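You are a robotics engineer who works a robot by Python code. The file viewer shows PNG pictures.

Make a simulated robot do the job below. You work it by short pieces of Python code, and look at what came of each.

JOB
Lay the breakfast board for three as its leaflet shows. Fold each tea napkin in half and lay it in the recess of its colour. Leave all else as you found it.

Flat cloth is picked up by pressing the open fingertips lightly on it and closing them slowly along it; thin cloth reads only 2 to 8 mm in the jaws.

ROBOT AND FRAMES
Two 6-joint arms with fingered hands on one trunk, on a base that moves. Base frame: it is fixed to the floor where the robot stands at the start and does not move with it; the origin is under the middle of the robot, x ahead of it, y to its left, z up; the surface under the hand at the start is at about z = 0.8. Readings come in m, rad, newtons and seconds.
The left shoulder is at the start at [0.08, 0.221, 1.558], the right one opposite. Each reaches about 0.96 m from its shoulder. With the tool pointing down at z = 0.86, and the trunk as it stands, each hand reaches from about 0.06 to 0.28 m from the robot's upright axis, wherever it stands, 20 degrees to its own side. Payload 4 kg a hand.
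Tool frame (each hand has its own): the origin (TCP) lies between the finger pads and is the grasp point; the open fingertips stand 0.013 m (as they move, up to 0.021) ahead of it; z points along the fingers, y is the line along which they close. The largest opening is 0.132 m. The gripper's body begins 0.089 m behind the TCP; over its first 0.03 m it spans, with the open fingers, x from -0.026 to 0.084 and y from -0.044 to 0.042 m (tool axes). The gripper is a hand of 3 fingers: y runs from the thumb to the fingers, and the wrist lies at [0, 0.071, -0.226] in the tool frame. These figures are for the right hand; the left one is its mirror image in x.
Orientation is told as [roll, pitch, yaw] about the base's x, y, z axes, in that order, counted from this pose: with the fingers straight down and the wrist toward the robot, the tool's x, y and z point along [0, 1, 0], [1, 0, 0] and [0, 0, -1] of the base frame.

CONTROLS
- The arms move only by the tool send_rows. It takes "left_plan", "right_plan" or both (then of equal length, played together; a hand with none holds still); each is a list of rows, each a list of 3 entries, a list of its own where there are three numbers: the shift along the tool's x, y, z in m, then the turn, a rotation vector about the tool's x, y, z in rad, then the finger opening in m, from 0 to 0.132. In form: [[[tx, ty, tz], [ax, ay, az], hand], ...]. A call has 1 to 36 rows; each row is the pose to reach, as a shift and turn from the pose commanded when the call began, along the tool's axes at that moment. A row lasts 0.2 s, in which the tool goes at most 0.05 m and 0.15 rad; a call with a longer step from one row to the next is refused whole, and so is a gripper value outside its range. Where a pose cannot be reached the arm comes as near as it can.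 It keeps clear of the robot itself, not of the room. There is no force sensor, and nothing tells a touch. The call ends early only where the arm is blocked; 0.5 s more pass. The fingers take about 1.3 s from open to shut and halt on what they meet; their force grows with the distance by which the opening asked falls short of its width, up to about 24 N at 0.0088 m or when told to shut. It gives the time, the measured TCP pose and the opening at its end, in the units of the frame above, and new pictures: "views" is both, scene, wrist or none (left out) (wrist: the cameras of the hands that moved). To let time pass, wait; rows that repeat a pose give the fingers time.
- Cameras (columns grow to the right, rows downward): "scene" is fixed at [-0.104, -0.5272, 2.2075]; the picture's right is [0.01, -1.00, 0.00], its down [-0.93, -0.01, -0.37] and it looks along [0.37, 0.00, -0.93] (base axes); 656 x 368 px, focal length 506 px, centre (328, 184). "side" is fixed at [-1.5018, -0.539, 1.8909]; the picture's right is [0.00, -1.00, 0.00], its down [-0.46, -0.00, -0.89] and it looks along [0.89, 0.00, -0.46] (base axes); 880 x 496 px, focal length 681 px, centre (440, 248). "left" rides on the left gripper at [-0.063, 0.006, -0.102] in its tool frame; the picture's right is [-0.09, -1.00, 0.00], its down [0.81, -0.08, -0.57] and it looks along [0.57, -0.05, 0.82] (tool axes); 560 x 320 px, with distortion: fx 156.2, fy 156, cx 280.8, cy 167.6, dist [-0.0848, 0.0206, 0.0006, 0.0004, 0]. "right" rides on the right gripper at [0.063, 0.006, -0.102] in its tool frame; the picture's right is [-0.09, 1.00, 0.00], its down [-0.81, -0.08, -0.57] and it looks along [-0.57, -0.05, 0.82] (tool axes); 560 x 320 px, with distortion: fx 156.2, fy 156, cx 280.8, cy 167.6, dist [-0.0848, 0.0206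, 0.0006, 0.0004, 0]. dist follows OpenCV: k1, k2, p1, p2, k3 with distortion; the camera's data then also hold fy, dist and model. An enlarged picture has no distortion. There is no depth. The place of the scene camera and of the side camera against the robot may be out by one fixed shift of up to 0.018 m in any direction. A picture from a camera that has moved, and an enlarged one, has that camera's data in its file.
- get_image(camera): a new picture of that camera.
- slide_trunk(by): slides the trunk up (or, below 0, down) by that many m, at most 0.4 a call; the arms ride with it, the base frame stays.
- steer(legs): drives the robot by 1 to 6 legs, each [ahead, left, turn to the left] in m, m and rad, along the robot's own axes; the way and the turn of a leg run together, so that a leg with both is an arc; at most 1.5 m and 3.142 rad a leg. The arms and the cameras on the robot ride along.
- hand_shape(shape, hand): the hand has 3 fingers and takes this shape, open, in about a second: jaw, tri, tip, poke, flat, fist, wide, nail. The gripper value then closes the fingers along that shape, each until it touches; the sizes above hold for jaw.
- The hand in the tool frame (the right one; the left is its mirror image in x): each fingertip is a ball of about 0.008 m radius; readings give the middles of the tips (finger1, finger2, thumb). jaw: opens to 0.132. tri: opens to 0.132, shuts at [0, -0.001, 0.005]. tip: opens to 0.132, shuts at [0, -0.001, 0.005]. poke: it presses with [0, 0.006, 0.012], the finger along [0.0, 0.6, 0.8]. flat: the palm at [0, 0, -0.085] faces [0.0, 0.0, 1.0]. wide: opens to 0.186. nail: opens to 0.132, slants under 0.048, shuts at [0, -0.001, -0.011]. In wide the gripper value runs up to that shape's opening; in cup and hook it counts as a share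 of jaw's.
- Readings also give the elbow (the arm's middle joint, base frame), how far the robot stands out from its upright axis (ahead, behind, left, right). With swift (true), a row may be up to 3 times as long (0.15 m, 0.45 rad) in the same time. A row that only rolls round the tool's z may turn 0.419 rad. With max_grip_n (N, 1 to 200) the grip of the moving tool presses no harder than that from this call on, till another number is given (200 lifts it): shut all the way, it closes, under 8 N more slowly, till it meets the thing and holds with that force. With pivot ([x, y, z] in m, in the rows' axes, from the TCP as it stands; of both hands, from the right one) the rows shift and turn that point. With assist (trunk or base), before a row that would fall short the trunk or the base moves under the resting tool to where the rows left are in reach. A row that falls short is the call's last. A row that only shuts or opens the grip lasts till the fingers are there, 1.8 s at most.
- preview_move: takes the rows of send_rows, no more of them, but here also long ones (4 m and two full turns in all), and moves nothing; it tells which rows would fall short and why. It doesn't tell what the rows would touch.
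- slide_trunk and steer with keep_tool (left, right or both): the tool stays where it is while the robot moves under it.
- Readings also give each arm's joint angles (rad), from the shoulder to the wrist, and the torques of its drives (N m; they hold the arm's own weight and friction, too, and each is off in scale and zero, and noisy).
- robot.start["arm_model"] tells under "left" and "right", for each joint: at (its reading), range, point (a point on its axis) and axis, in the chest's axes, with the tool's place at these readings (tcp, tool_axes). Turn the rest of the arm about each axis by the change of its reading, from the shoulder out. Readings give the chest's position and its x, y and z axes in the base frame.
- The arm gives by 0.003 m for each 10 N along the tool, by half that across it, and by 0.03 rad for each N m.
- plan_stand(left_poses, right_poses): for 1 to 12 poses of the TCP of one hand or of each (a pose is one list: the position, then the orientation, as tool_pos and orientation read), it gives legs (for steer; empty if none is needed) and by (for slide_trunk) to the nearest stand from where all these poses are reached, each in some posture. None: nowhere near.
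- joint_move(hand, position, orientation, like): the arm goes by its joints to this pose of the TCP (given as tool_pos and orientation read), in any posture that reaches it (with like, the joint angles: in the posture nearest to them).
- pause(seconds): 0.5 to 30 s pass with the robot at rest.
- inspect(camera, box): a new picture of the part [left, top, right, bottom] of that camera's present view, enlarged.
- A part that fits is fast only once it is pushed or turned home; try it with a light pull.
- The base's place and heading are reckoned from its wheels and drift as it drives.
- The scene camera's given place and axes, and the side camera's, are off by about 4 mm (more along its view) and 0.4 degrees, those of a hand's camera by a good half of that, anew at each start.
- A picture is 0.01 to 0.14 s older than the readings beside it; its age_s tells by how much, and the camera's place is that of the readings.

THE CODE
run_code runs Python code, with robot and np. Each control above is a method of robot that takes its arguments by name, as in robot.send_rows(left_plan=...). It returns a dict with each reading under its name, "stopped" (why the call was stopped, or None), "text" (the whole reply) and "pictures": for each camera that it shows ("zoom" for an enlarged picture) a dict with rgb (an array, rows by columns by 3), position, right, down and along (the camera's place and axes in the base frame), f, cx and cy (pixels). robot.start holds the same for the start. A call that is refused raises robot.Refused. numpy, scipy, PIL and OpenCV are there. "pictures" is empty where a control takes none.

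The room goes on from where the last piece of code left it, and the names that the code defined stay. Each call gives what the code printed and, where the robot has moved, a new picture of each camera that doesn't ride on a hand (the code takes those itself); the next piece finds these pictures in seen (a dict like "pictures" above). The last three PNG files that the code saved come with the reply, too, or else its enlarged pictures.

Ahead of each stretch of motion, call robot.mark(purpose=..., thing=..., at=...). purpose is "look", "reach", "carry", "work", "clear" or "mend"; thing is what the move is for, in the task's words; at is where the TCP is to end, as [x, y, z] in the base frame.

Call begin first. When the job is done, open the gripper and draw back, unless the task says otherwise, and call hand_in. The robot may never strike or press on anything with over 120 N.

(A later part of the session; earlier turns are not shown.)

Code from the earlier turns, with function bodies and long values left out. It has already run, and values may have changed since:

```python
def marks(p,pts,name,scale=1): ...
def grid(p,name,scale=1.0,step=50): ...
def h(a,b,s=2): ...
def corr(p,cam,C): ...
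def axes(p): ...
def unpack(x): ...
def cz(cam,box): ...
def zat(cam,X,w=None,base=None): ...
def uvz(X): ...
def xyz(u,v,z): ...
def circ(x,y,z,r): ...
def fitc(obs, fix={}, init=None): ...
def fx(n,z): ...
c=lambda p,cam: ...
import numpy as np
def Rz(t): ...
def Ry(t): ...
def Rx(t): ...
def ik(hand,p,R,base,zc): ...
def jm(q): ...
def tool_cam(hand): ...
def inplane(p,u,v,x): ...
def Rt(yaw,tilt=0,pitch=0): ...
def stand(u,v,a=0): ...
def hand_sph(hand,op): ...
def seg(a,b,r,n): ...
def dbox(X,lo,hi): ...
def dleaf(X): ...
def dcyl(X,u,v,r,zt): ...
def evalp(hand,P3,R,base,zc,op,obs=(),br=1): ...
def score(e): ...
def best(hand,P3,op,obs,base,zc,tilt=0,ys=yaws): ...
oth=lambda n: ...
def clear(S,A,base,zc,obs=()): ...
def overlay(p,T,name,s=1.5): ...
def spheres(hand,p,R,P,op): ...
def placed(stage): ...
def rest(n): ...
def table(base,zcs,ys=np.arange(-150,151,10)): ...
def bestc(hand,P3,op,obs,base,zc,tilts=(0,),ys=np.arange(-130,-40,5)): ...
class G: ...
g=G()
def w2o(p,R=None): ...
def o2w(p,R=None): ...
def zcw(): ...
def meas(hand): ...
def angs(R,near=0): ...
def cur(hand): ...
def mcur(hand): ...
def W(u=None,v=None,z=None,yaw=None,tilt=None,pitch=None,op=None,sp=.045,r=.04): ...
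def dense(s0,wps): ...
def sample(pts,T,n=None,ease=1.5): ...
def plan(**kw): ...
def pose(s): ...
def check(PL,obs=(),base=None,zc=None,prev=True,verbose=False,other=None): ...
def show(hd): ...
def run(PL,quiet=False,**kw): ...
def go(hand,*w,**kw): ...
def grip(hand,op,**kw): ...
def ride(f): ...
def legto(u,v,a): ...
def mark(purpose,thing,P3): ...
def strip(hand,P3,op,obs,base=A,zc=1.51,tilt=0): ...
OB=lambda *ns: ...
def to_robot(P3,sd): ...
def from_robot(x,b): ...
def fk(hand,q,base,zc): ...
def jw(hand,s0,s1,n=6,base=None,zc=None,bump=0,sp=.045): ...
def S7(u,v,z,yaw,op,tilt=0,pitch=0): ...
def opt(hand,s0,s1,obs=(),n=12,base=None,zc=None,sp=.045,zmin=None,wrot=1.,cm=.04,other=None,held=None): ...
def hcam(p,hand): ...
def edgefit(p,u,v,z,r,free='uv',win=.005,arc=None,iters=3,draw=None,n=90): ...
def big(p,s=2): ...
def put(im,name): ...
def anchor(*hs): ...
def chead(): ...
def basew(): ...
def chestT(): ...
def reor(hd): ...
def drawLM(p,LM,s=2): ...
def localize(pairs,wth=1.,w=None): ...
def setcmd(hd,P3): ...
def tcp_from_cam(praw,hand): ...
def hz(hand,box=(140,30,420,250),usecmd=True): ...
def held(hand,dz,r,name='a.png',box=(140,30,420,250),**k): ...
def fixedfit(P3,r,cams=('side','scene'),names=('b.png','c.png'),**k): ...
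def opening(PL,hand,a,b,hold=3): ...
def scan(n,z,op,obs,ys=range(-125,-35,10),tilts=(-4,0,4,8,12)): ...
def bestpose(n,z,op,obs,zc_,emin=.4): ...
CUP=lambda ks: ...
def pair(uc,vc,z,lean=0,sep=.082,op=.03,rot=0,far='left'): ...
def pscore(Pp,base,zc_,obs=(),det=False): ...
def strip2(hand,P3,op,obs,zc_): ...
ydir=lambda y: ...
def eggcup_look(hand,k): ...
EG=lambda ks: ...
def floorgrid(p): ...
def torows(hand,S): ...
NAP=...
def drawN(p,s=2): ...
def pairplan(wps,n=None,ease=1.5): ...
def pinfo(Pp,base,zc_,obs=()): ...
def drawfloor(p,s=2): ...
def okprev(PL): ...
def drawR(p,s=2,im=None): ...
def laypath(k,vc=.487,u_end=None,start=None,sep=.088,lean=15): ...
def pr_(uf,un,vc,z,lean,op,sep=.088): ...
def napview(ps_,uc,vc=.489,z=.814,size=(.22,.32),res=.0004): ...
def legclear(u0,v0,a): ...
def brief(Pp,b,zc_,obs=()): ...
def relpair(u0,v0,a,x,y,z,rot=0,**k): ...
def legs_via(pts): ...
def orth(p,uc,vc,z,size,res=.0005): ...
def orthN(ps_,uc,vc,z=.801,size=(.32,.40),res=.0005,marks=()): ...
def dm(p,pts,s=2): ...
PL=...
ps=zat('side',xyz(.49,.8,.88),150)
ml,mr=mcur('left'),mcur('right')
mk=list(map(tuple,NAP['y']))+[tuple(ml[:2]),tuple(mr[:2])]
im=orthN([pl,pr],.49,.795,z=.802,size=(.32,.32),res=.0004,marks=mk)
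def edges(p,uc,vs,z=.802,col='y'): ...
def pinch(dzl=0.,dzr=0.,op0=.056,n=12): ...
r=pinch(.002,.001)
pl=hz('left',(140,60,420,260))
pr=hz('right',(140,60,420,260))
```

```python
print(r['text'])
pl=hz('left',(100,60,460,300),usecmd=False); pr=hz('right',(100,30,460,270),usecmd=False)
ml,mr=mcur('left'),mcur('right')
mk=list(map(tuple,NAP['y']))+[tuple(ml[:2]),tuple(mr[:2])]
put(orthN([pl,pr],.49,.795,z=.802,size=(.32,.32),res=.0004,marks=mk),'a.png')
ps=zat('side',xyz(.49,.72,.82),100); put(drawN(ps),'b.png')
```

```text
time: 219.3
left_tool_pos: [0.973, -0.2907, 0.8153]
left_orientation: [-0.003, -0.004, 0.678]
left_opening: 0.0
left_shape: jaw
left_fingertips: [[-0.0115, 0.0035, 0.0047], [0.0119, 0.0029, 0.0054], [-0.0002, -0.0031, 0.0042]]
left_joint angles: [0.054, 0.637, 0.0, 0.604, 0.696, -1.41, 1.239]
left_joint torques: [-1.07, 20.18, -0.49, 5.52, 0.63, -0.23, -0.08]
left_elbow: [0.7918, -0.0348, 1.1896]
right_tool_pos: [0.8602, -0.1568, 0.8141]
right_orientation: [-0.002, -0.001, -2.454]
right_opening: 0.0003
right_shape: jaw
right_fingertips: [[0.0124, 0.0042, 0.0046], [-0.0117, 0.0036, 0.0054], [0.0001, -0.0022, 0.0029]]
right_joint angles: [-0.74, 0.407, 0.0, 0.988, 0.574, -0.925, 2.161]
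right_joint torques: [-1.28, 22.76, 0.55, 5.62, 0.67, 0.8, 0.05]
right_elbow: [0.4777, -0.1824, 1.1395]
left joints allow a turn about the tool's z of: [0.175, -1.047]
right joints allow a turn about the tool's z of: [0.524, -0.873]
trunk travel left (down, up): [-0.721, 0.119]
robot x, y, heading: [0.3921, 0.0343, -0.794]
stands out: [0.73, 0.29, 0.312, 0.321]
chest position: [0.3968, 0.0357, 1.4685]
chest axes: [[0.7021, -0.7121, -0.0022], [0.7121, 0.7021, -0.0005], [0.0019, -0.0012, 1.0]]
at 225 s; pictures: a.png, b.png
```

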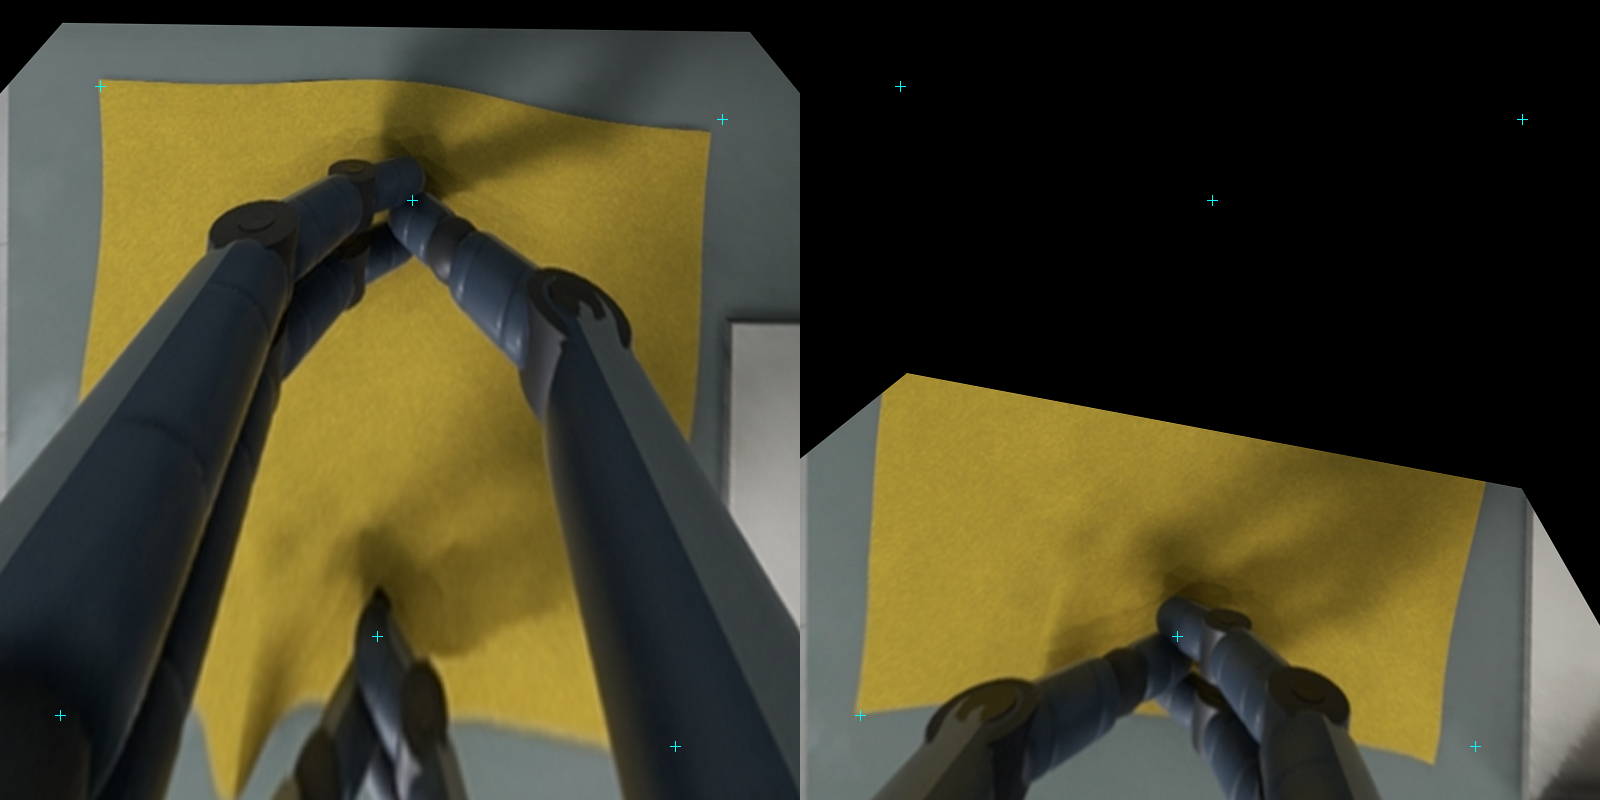

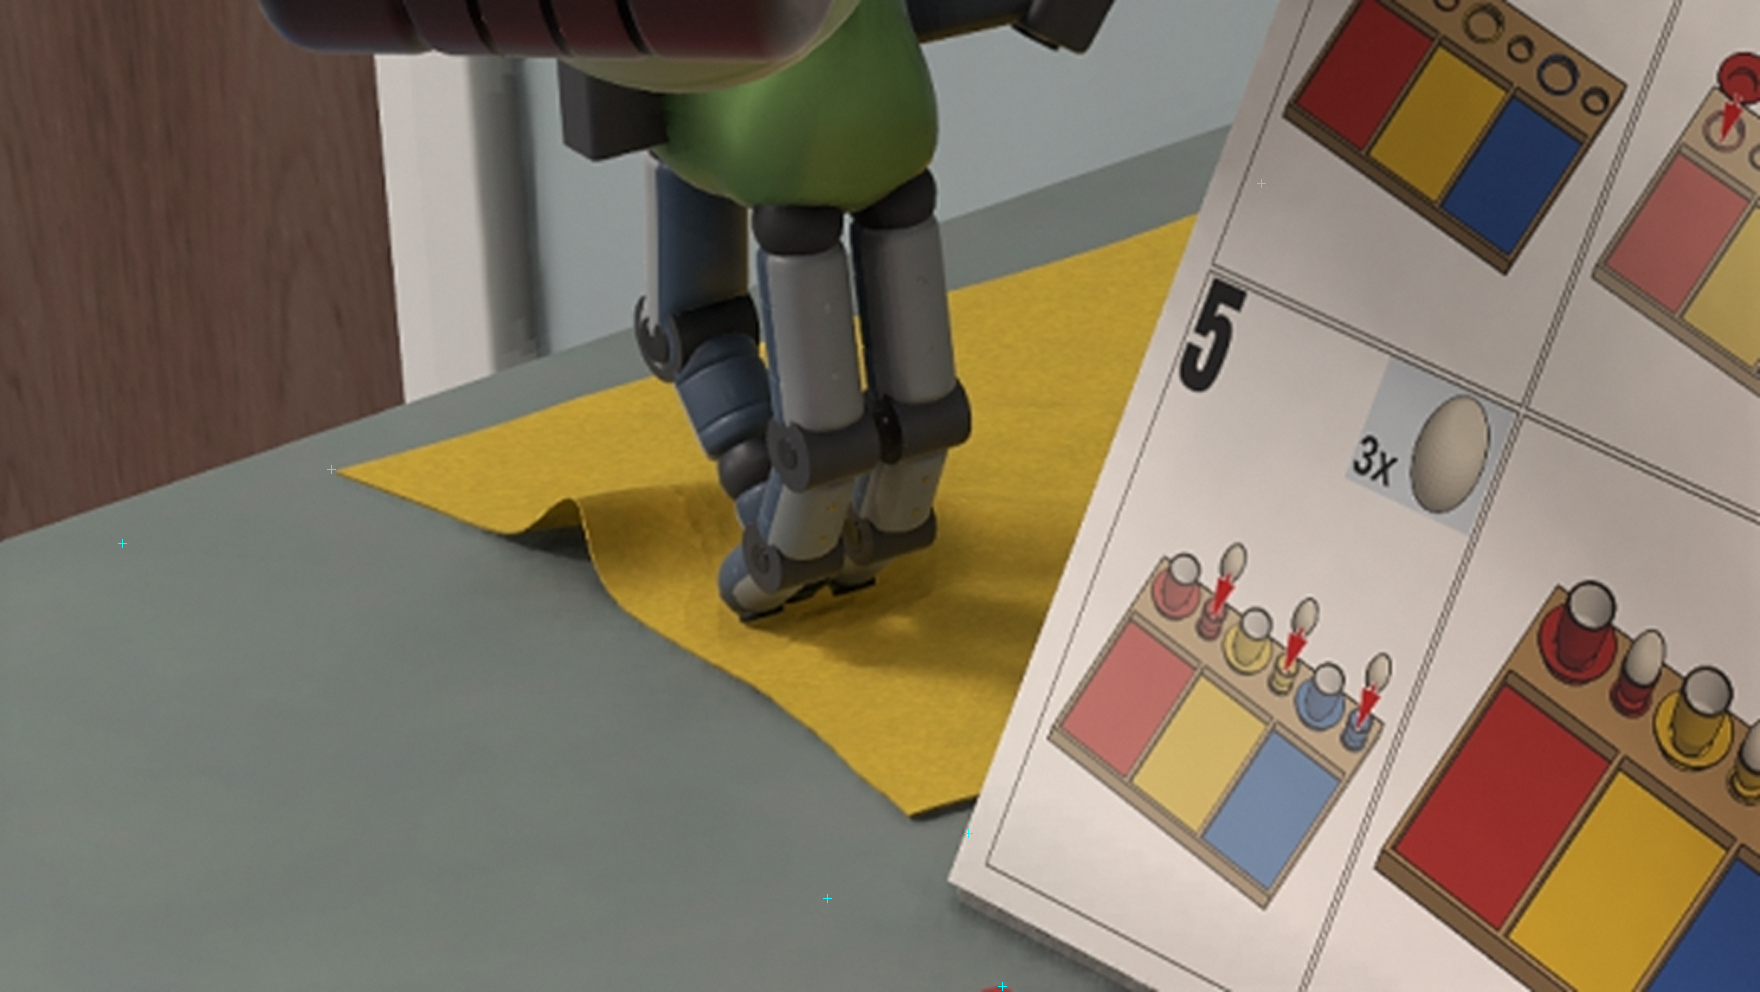

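```python
mark('mend','yellow tea napkin',(.485,.875,.815))
rows=[[[0,0,0],[0,0,0],float(o)] for o in (.014,.028,.042,.056)]
r=robot.send_rows(left_plan=rows,right_plan=rows); g.st=r; g.op={'left':.056,'right':.056}
pl=hz('left',(100,60,460,300),usecmd=False); pr=hz('right',(100,30,460,270),usecmd=False)
ml,mr=mcur('left'),mcur('right'); print(ml,mr); print(r['left_joint torques'],r['right_joint torques'])
mk=list(map(tuple,NAP['y']))+[tuple(ml[:2]),tuple(mr[:2])]
put(orthN([pl,pr],.49,.795,z=.802,size=(.32,.32),res=.0004,marks=mk),'a.png')
ps=zat('side',xyz(.49,.72,.82),100); put(drawN(ps),'b.png')
print('left',ml[:3]); edges(pl,.49,[.9,.89,.88,.87]); print('right',mr[:3]); edges(pr,.49,[.75,.73,.72,.71,.70,.69])
```

```text
[ 0.4852  0.8752  0.8149 84.0054 -0.1146 -0.0573  0.0566] [  0.5024   0.7024   0.8156 -95.3877  -0.0573  -0.0573   0.0572]
[-0.21, 20.55, -0.63, 5.84, 0.45, -0.25, -0.07] [0.3, 19.21, 0.57, 4.7, -0.28, -0.21, 0.14]
left [0.4852 0.8752 0.8149]
  v 0.900 left 0.6095 right 0.3665 mid 0.4880 w 0.2430
  v 0.890 left 0.6090 right 0.3675 mid 0.4882 w 0.2415
  v 0.880 left 0.6090 right 0.3680 mid 0.4885 w 0.2410
  v 0.870 left 0.6090 right 0.3690 mid 0.4890 w 0.2400
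right [0.5024 0.7024 0.8156]
  v 0.750 left 0.6225 right 0.3770 mid 0.4998 w 0.2455
  v 0.730 left 0.6240 right 0.3815 mid 0.5028 w 0.2425
  v 0.720 left 0.6240 right 0.3835 mid 0.5038 w 0.2405
  v 0.710 left 0.6245 right 0.3855 mid 0.5050 w 0.2390
  v 0.700 left 0.6250 right 0.3870 mid 0.5060 w 0.2380
  v 0.690 left 0.6265 right 0.3885 mid 0.5075 w 0.2380
at 229 s; pictures: scene, side, a.png, b.png
```

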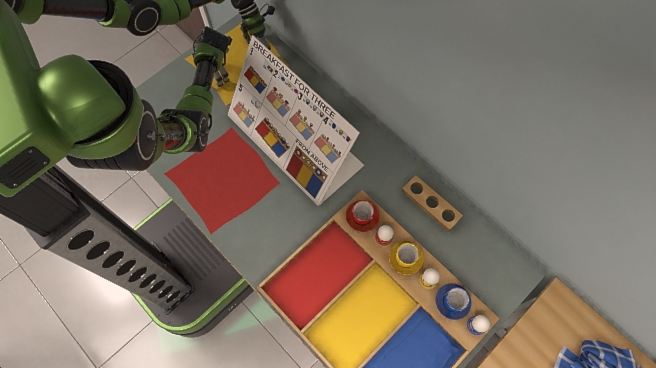

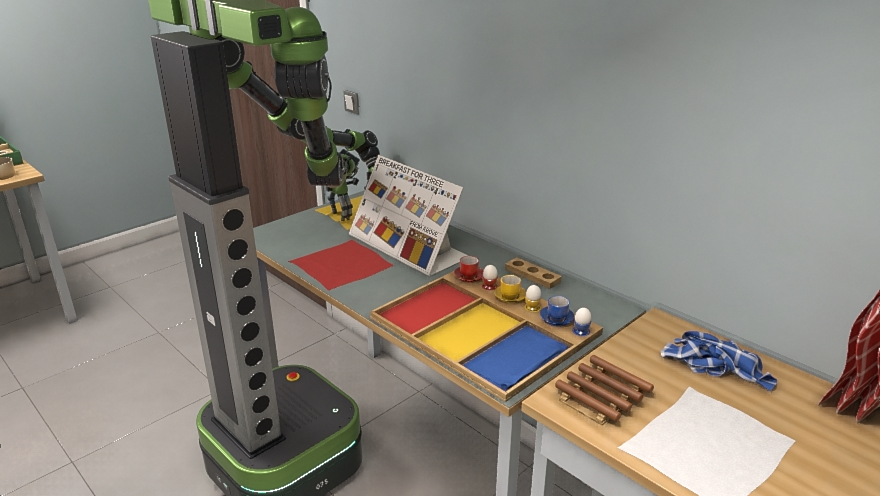

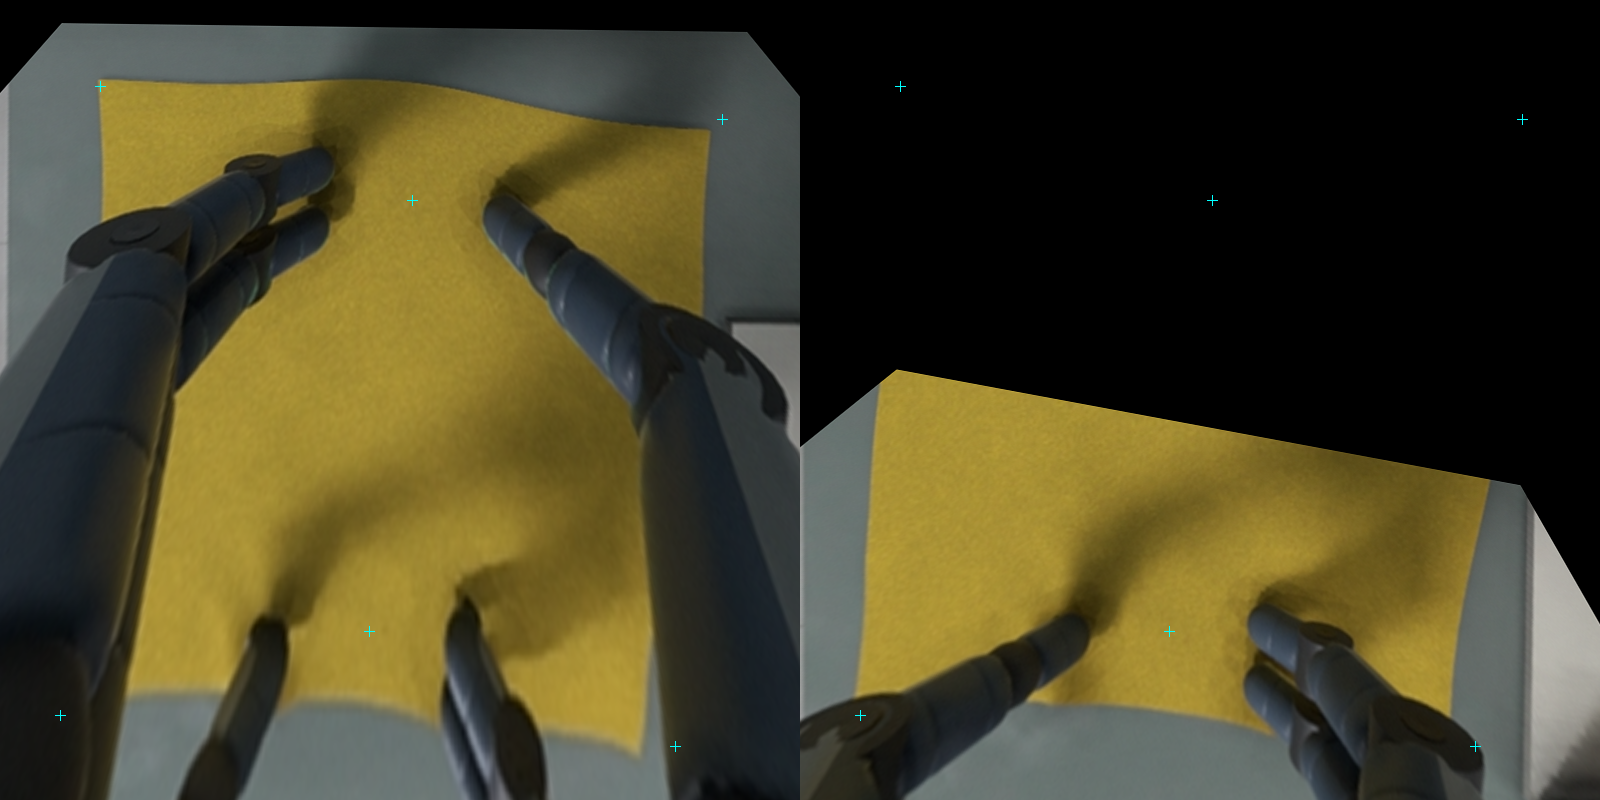

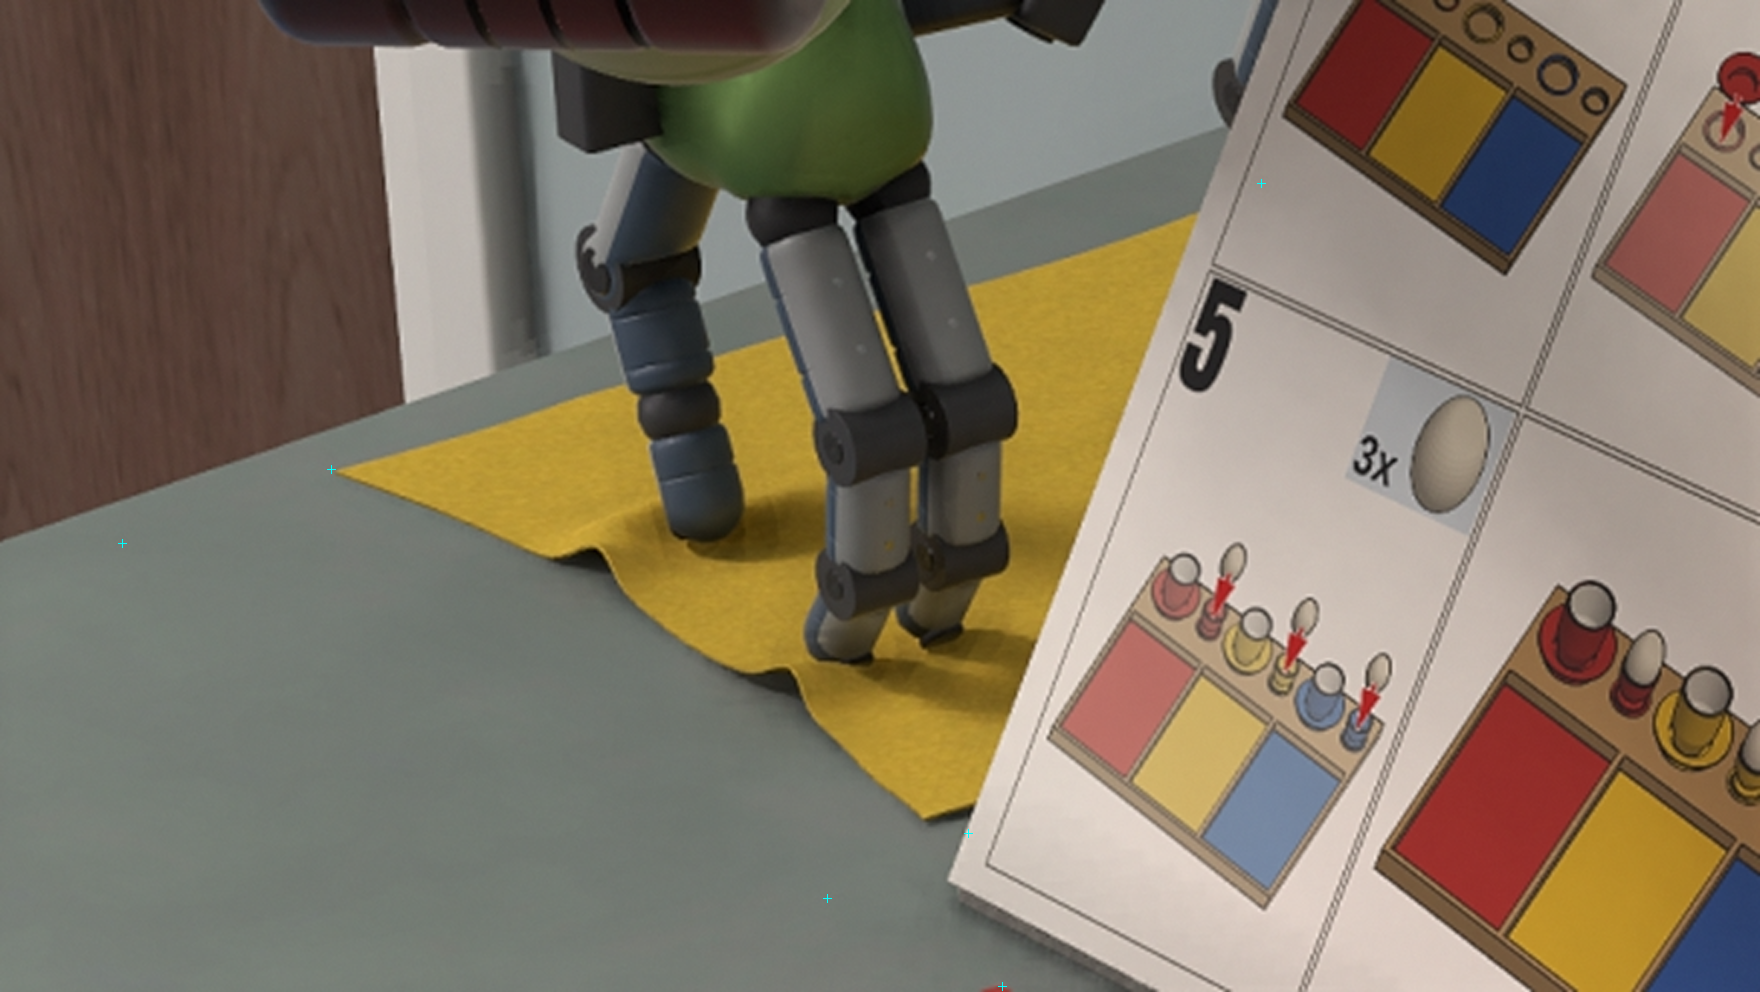

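```python
anchor()
setcmd('right',(.5005,.7015,.8141)); setcmd('left',(.4851,.8752,.8150))
print(cur('left'),cur('right'))
PL=plan(left=[W(z=.8105,sp=.005)],right=[W(u=.5025,z=.8116,sp=.005)])
print({k:len(v) for k,v in PL.items()})
r=run(PL)
print(r['left_joint torques'],r['right_joint torques'])
```

```text
[ 0.4851  0.8752  0.815  84.4     0.      0.      0.056 ] [  0.5005   0.7015   0.8141 -95.6      0.       0.       0.056 ]
{'left': 3, 'right': 3}
left meas [ 0.4846  0.8752  0.8151 84.1187 -0.2292 -0.3438  0.0557] err [-0.0005  0.      0.0046 -0.2813 -0.2292 -0.3438] 
   tips [[-0.0115, 0.0374, 0.0061], [0.012, 0.036, 0.005], [0.0005, -0.0357, 0.004]] q [0.052, 0.651, 0.0, 0.572, 0.696, -1.398, 1.229] zc 1.4688
right meas [  0.5026   0.7024   0.8152 -95.3876   0.      -0.3438   0.0578] err [ 0.0001  0.0009  0.0036  0.2124  0.     -0.3438] 
   tips [[0.0121, 0.0391, 0.0058], [-0.0118, 0.0382, 0.0051], [-0.0006, -0.036, 0.0044]] q [-0.745, 0.421, 0.0, 0.963, 0.567, -0.918, 2.162] zc 1.4688
[-0.94, 17.03, -0.55, 3.63, 0.19, 0.78, -0.42] [-1.06, 18.83, 0.51, 3.29, 0.58, 0.26, 0.33]
at 231 s; pictures: scene, side
```

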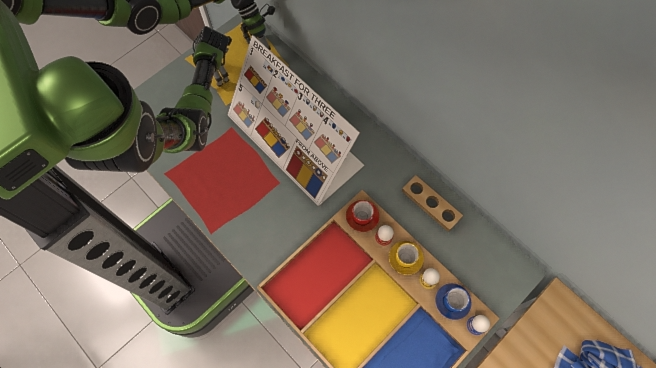

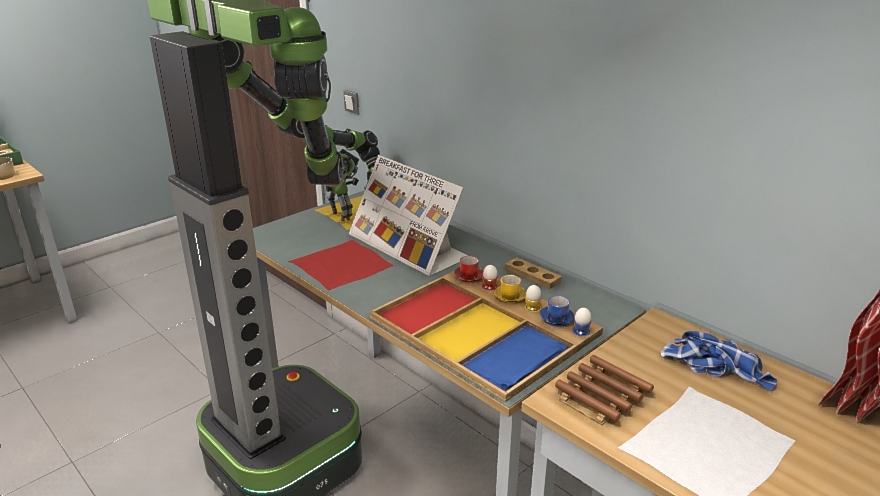

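```python
mark('work','yellow tea napkin',(.485,.875,.811))
r=pinch()
print(mcur('left'),mcur('right'),cur('left'),cur('right'))
pl=hz('left',(140,60,420,260)); pr=hz('right',(140,60,420,260))
put(drawN(pl),'a.png'); put(drawN(pr),'b.png')
ps=zat('side',xyz(.49,.72,.82),100); put(drawN(ps),'c.png')
```

```text
None 0.0088 0.005 [[-0.0124, 0.0061, 0.0021], [0.0117, 0.0086, 0.0034], [-0.0003, -0.0037, -0.0007]] [[0.0117, 0.0056, 0.002], [-0.0122, 0.0077, 0.0029], [-0.0003, 0.0002, -0.0003]]
[ 0.4861  0.8745  0.8125 84.0048 -0.1719 -0.2292  0.0088] [  0.5028   0.7031   0.8131 -95.2157  -0.2865  -0.       0.005 ] [ 0.4851  0.8752  0.8105 84.4     0.      0.      0.    ] [  0.5025   0.7015   0.8116 -95.6      0.       0.       0.    ]
at 235 s; pictures: scene, side, a.png, b.png, c.png
```

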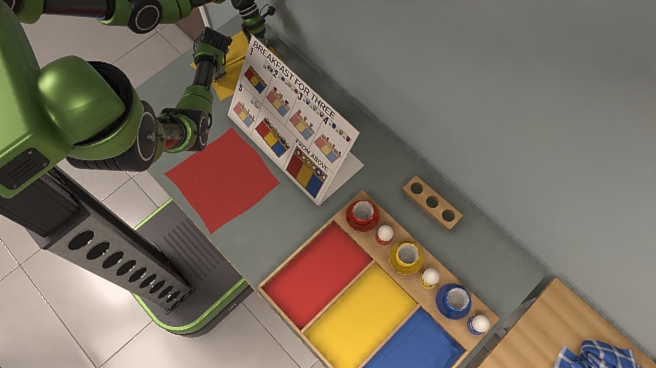

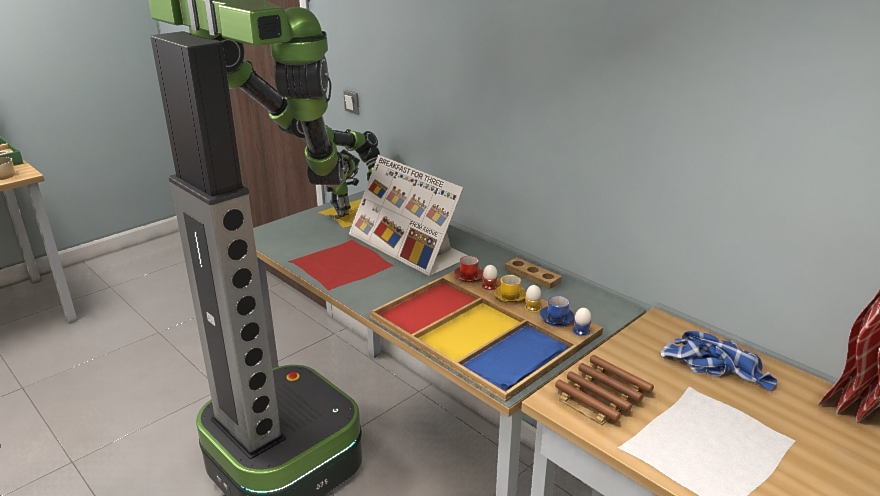

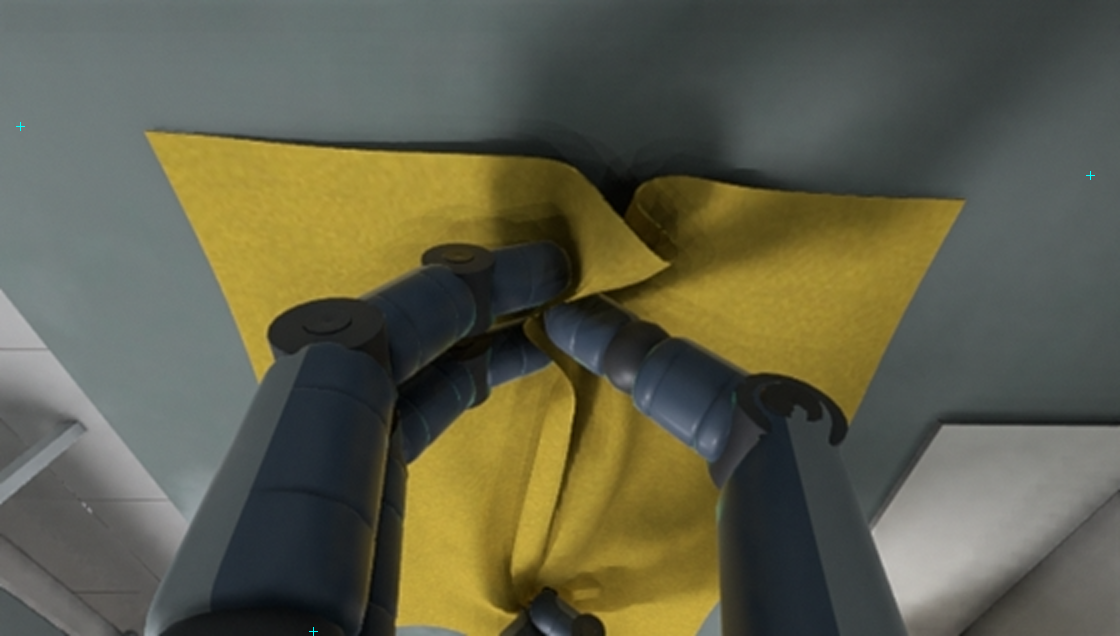

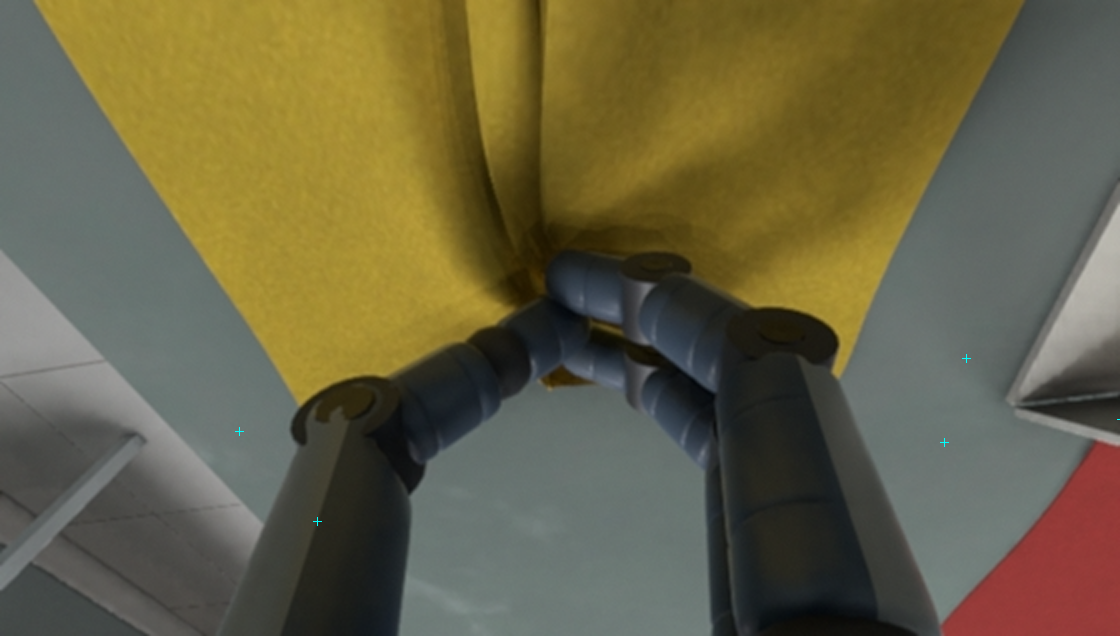

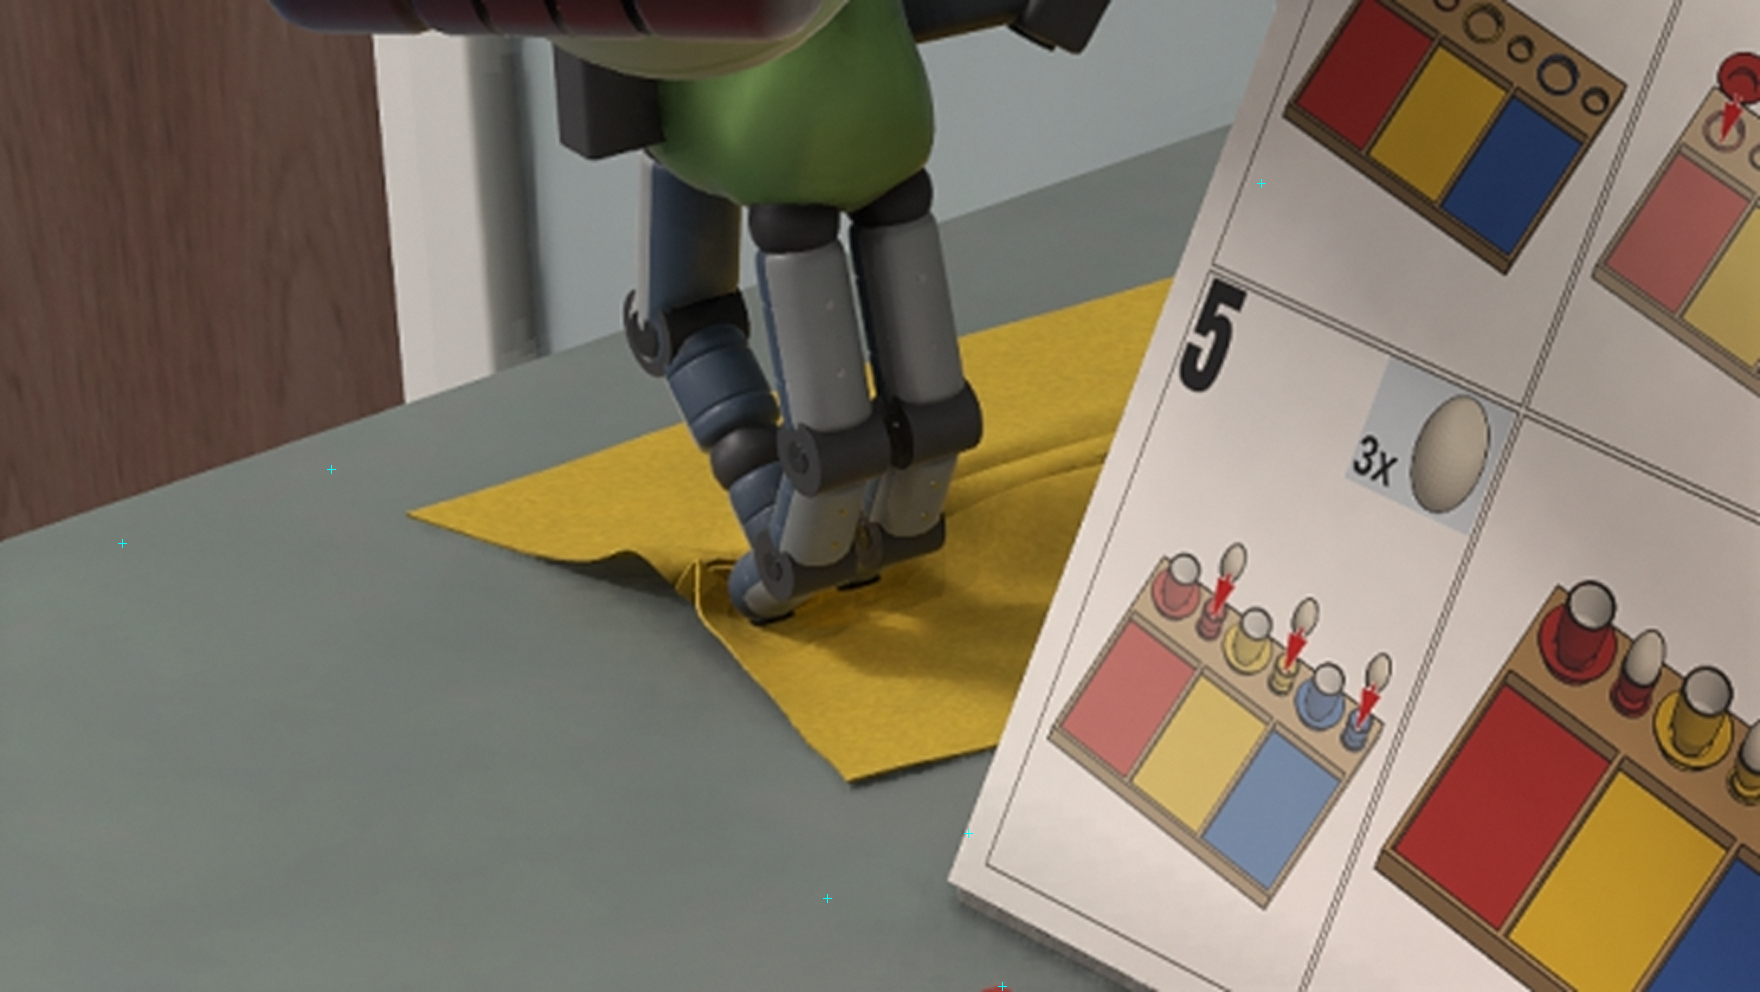

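```python
PL=pairplan([(pair(.4935,.788,.84,sep=.0868,rot=-5.2,op=0),dict(sp=.012,r=.02)),(pair(.484,.785,.9,sep=.0868,rot=-1,op=0),dict(sp=.022,r=.03)),(pair(.469,.78,.968,sep=.0868,rot=3.3,op=0),dict(sp=.025))])
assert okprev(PL)
n1=4
r=run({hd:PL[hd][:n1] for hd in PL})
print(r['left_opening'],r['right_opening'])
pl=hz('left',(140,60,420,260)); pr=hz('right',(140,60,420,260))
put(drawN(pl),'a.png'); put(drawN(pr),'b.png')
ps=zat('side',xyz(.49,.72,.84),100); put(drawN(ps),'c.png')
```

```text
left 10 rows {'wall': (9, 1), 'leaf': (98, 10), 'table': (70, 1), 'col': (167, 10), 'obj': (597, 1)} jm [1.81 1.51 0.53 2.15 0.27 1.26] |q6|min 1.40 dq 0.11
right 10 rows {'wall': (184, 2), 'leaf': (37, 1), 'table': (75, 1), 'col': (84, 7), 'obj': (398, 10)} jm [1.13 1.48 0.95 2.29 0.55 0.76] |q6|min 0.93 dq 0.08
arm-arm 12 mm row 10
preview: every row is in reach
left meas [ 0.4858  0.8728  0.8551 85.1512 -0.2292 -0.0573  0.0079] err [ 0.0009 -0.0011  0.0011 -0.6469 -0.2292 -0.0573] 
   tips [[-0.0124, 0.0061, 0.0021], [0.0117, 0.0086, 0.0034], [-0.0003, -0.0037, -0.0007]] q [0.054, 0.548, 0.0, 0.88, 0.689, -1.545, 1.372] zc 1.4681
right meas [  0.4983   0.7006   0.8541 -94.2417  -0.2292  -0.       0.0009] err [ 0.0012 -0.     -0.0021 -0.1829 -0.2292 -0.    ] 
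   tips [[0.0117, 0.0056, 0.002], [-0.0116, 0.0037, 0.0027], [0.0003, 0.0007, -0.0006]] q [-0.737, 0.368, 0.0, 1.169, 0.538, -1.059, 2.225] zc 1.4681
0.0079 0.0009
at 239 s; pictures: scene, side, a.png, b.png, c.png
```

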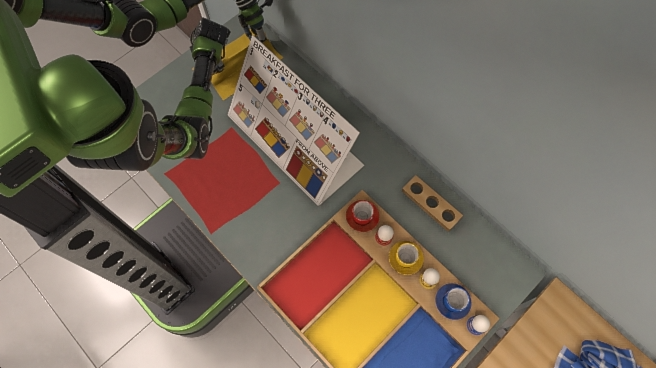

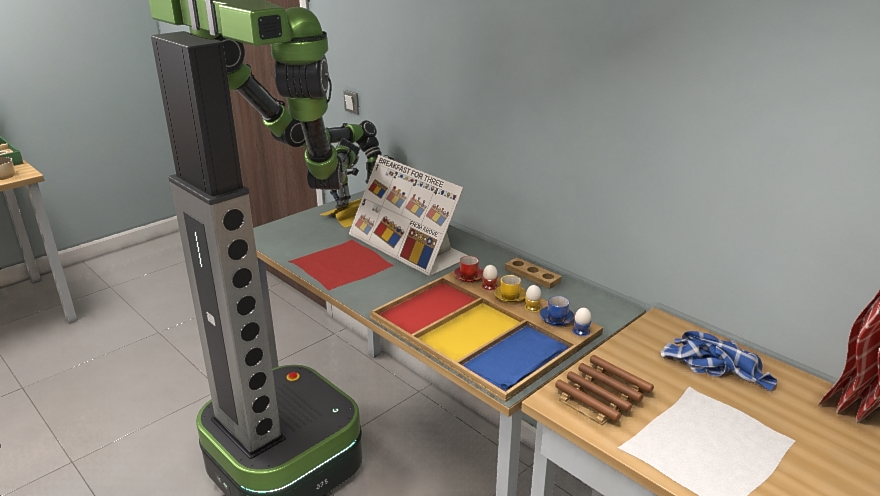

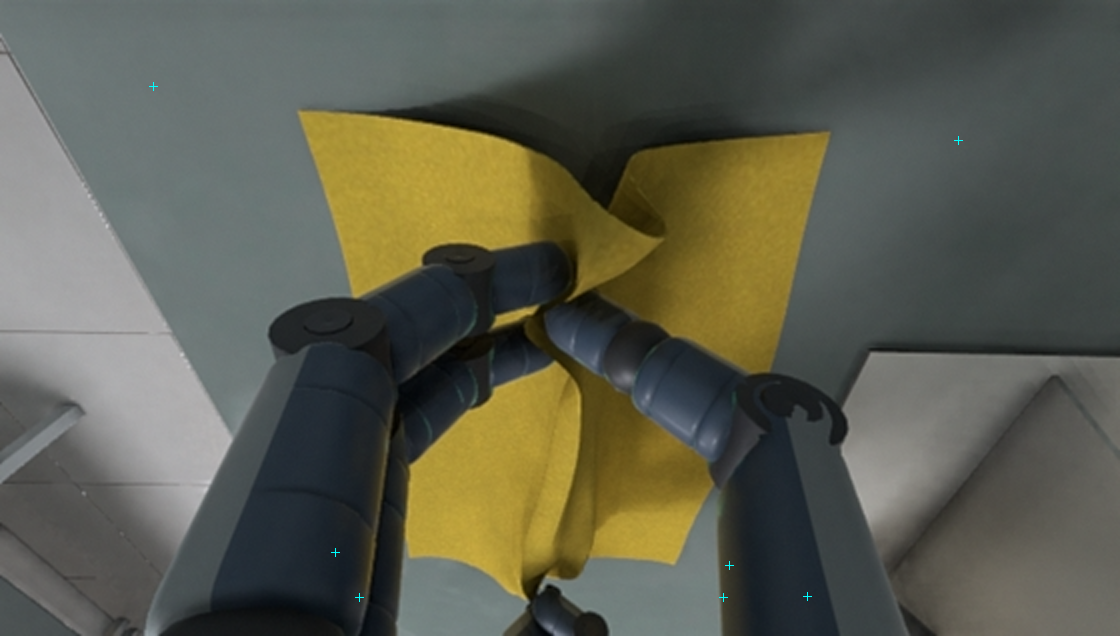

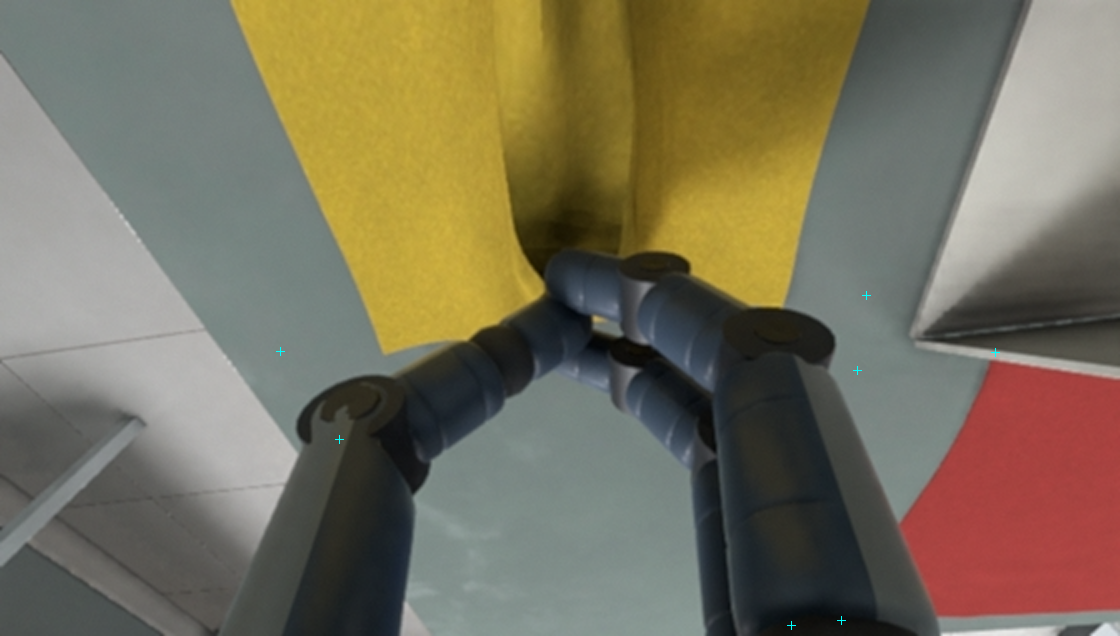

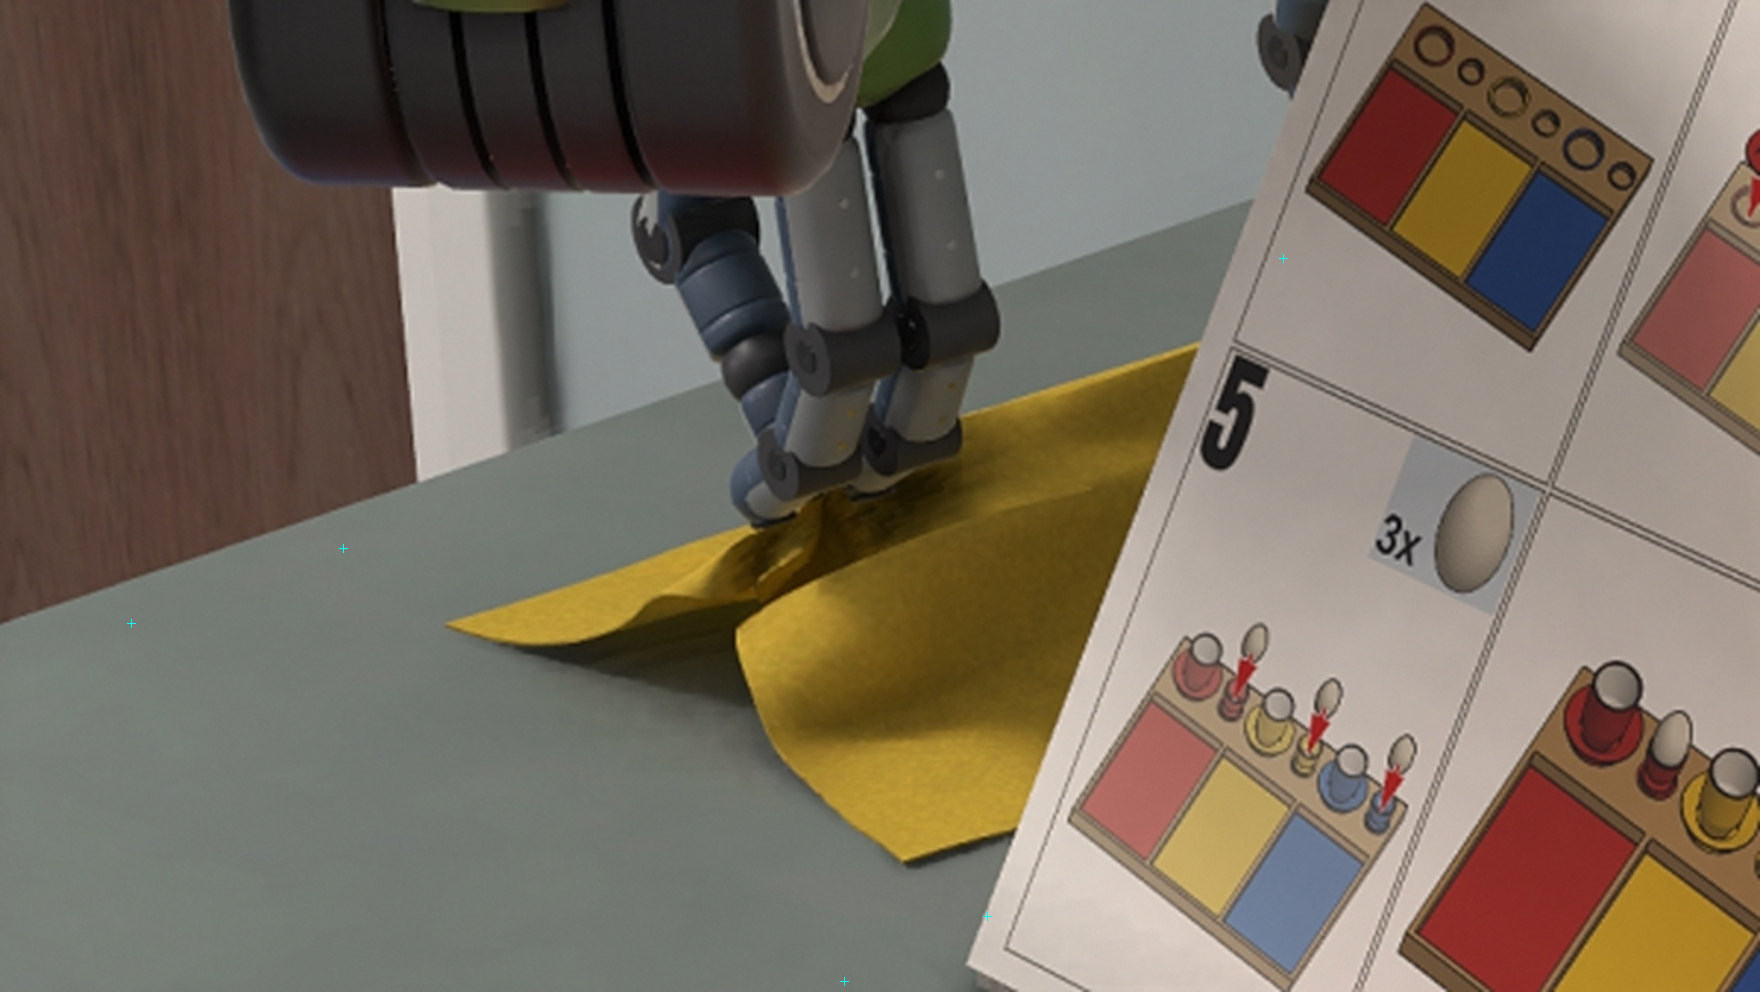

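```python
mark('mend','yellow tea napkin',(.498,.70,.856))
r=robot.send_rows(right_plan=[[[0,0,0],[0,0,0],.056]]); g.st=r; g.op['right']=.056
pl=hz('left',(170,90,390,290),usecmd=False); pr=hz('right',(140,20,420,220),usecmd=False)
put(drawN(pl),'a.png'); put(drawN(pr),'b.png')
ps=zat('side',xyz(.49,.72,.84),100); put(drawN(ps),'c.png')
print(mcur('left'),mcur('right'))
```

```text
[ 0.4859  0.8731  0.8552 85.1512 -0.2292 -0.0573  0.0079] [  0.4984   0.7006   0.854  -94.2417  -0.2865   0.       0.0552]
at 244 s; pictures: scene, side, a.png, b.png, c.png
```

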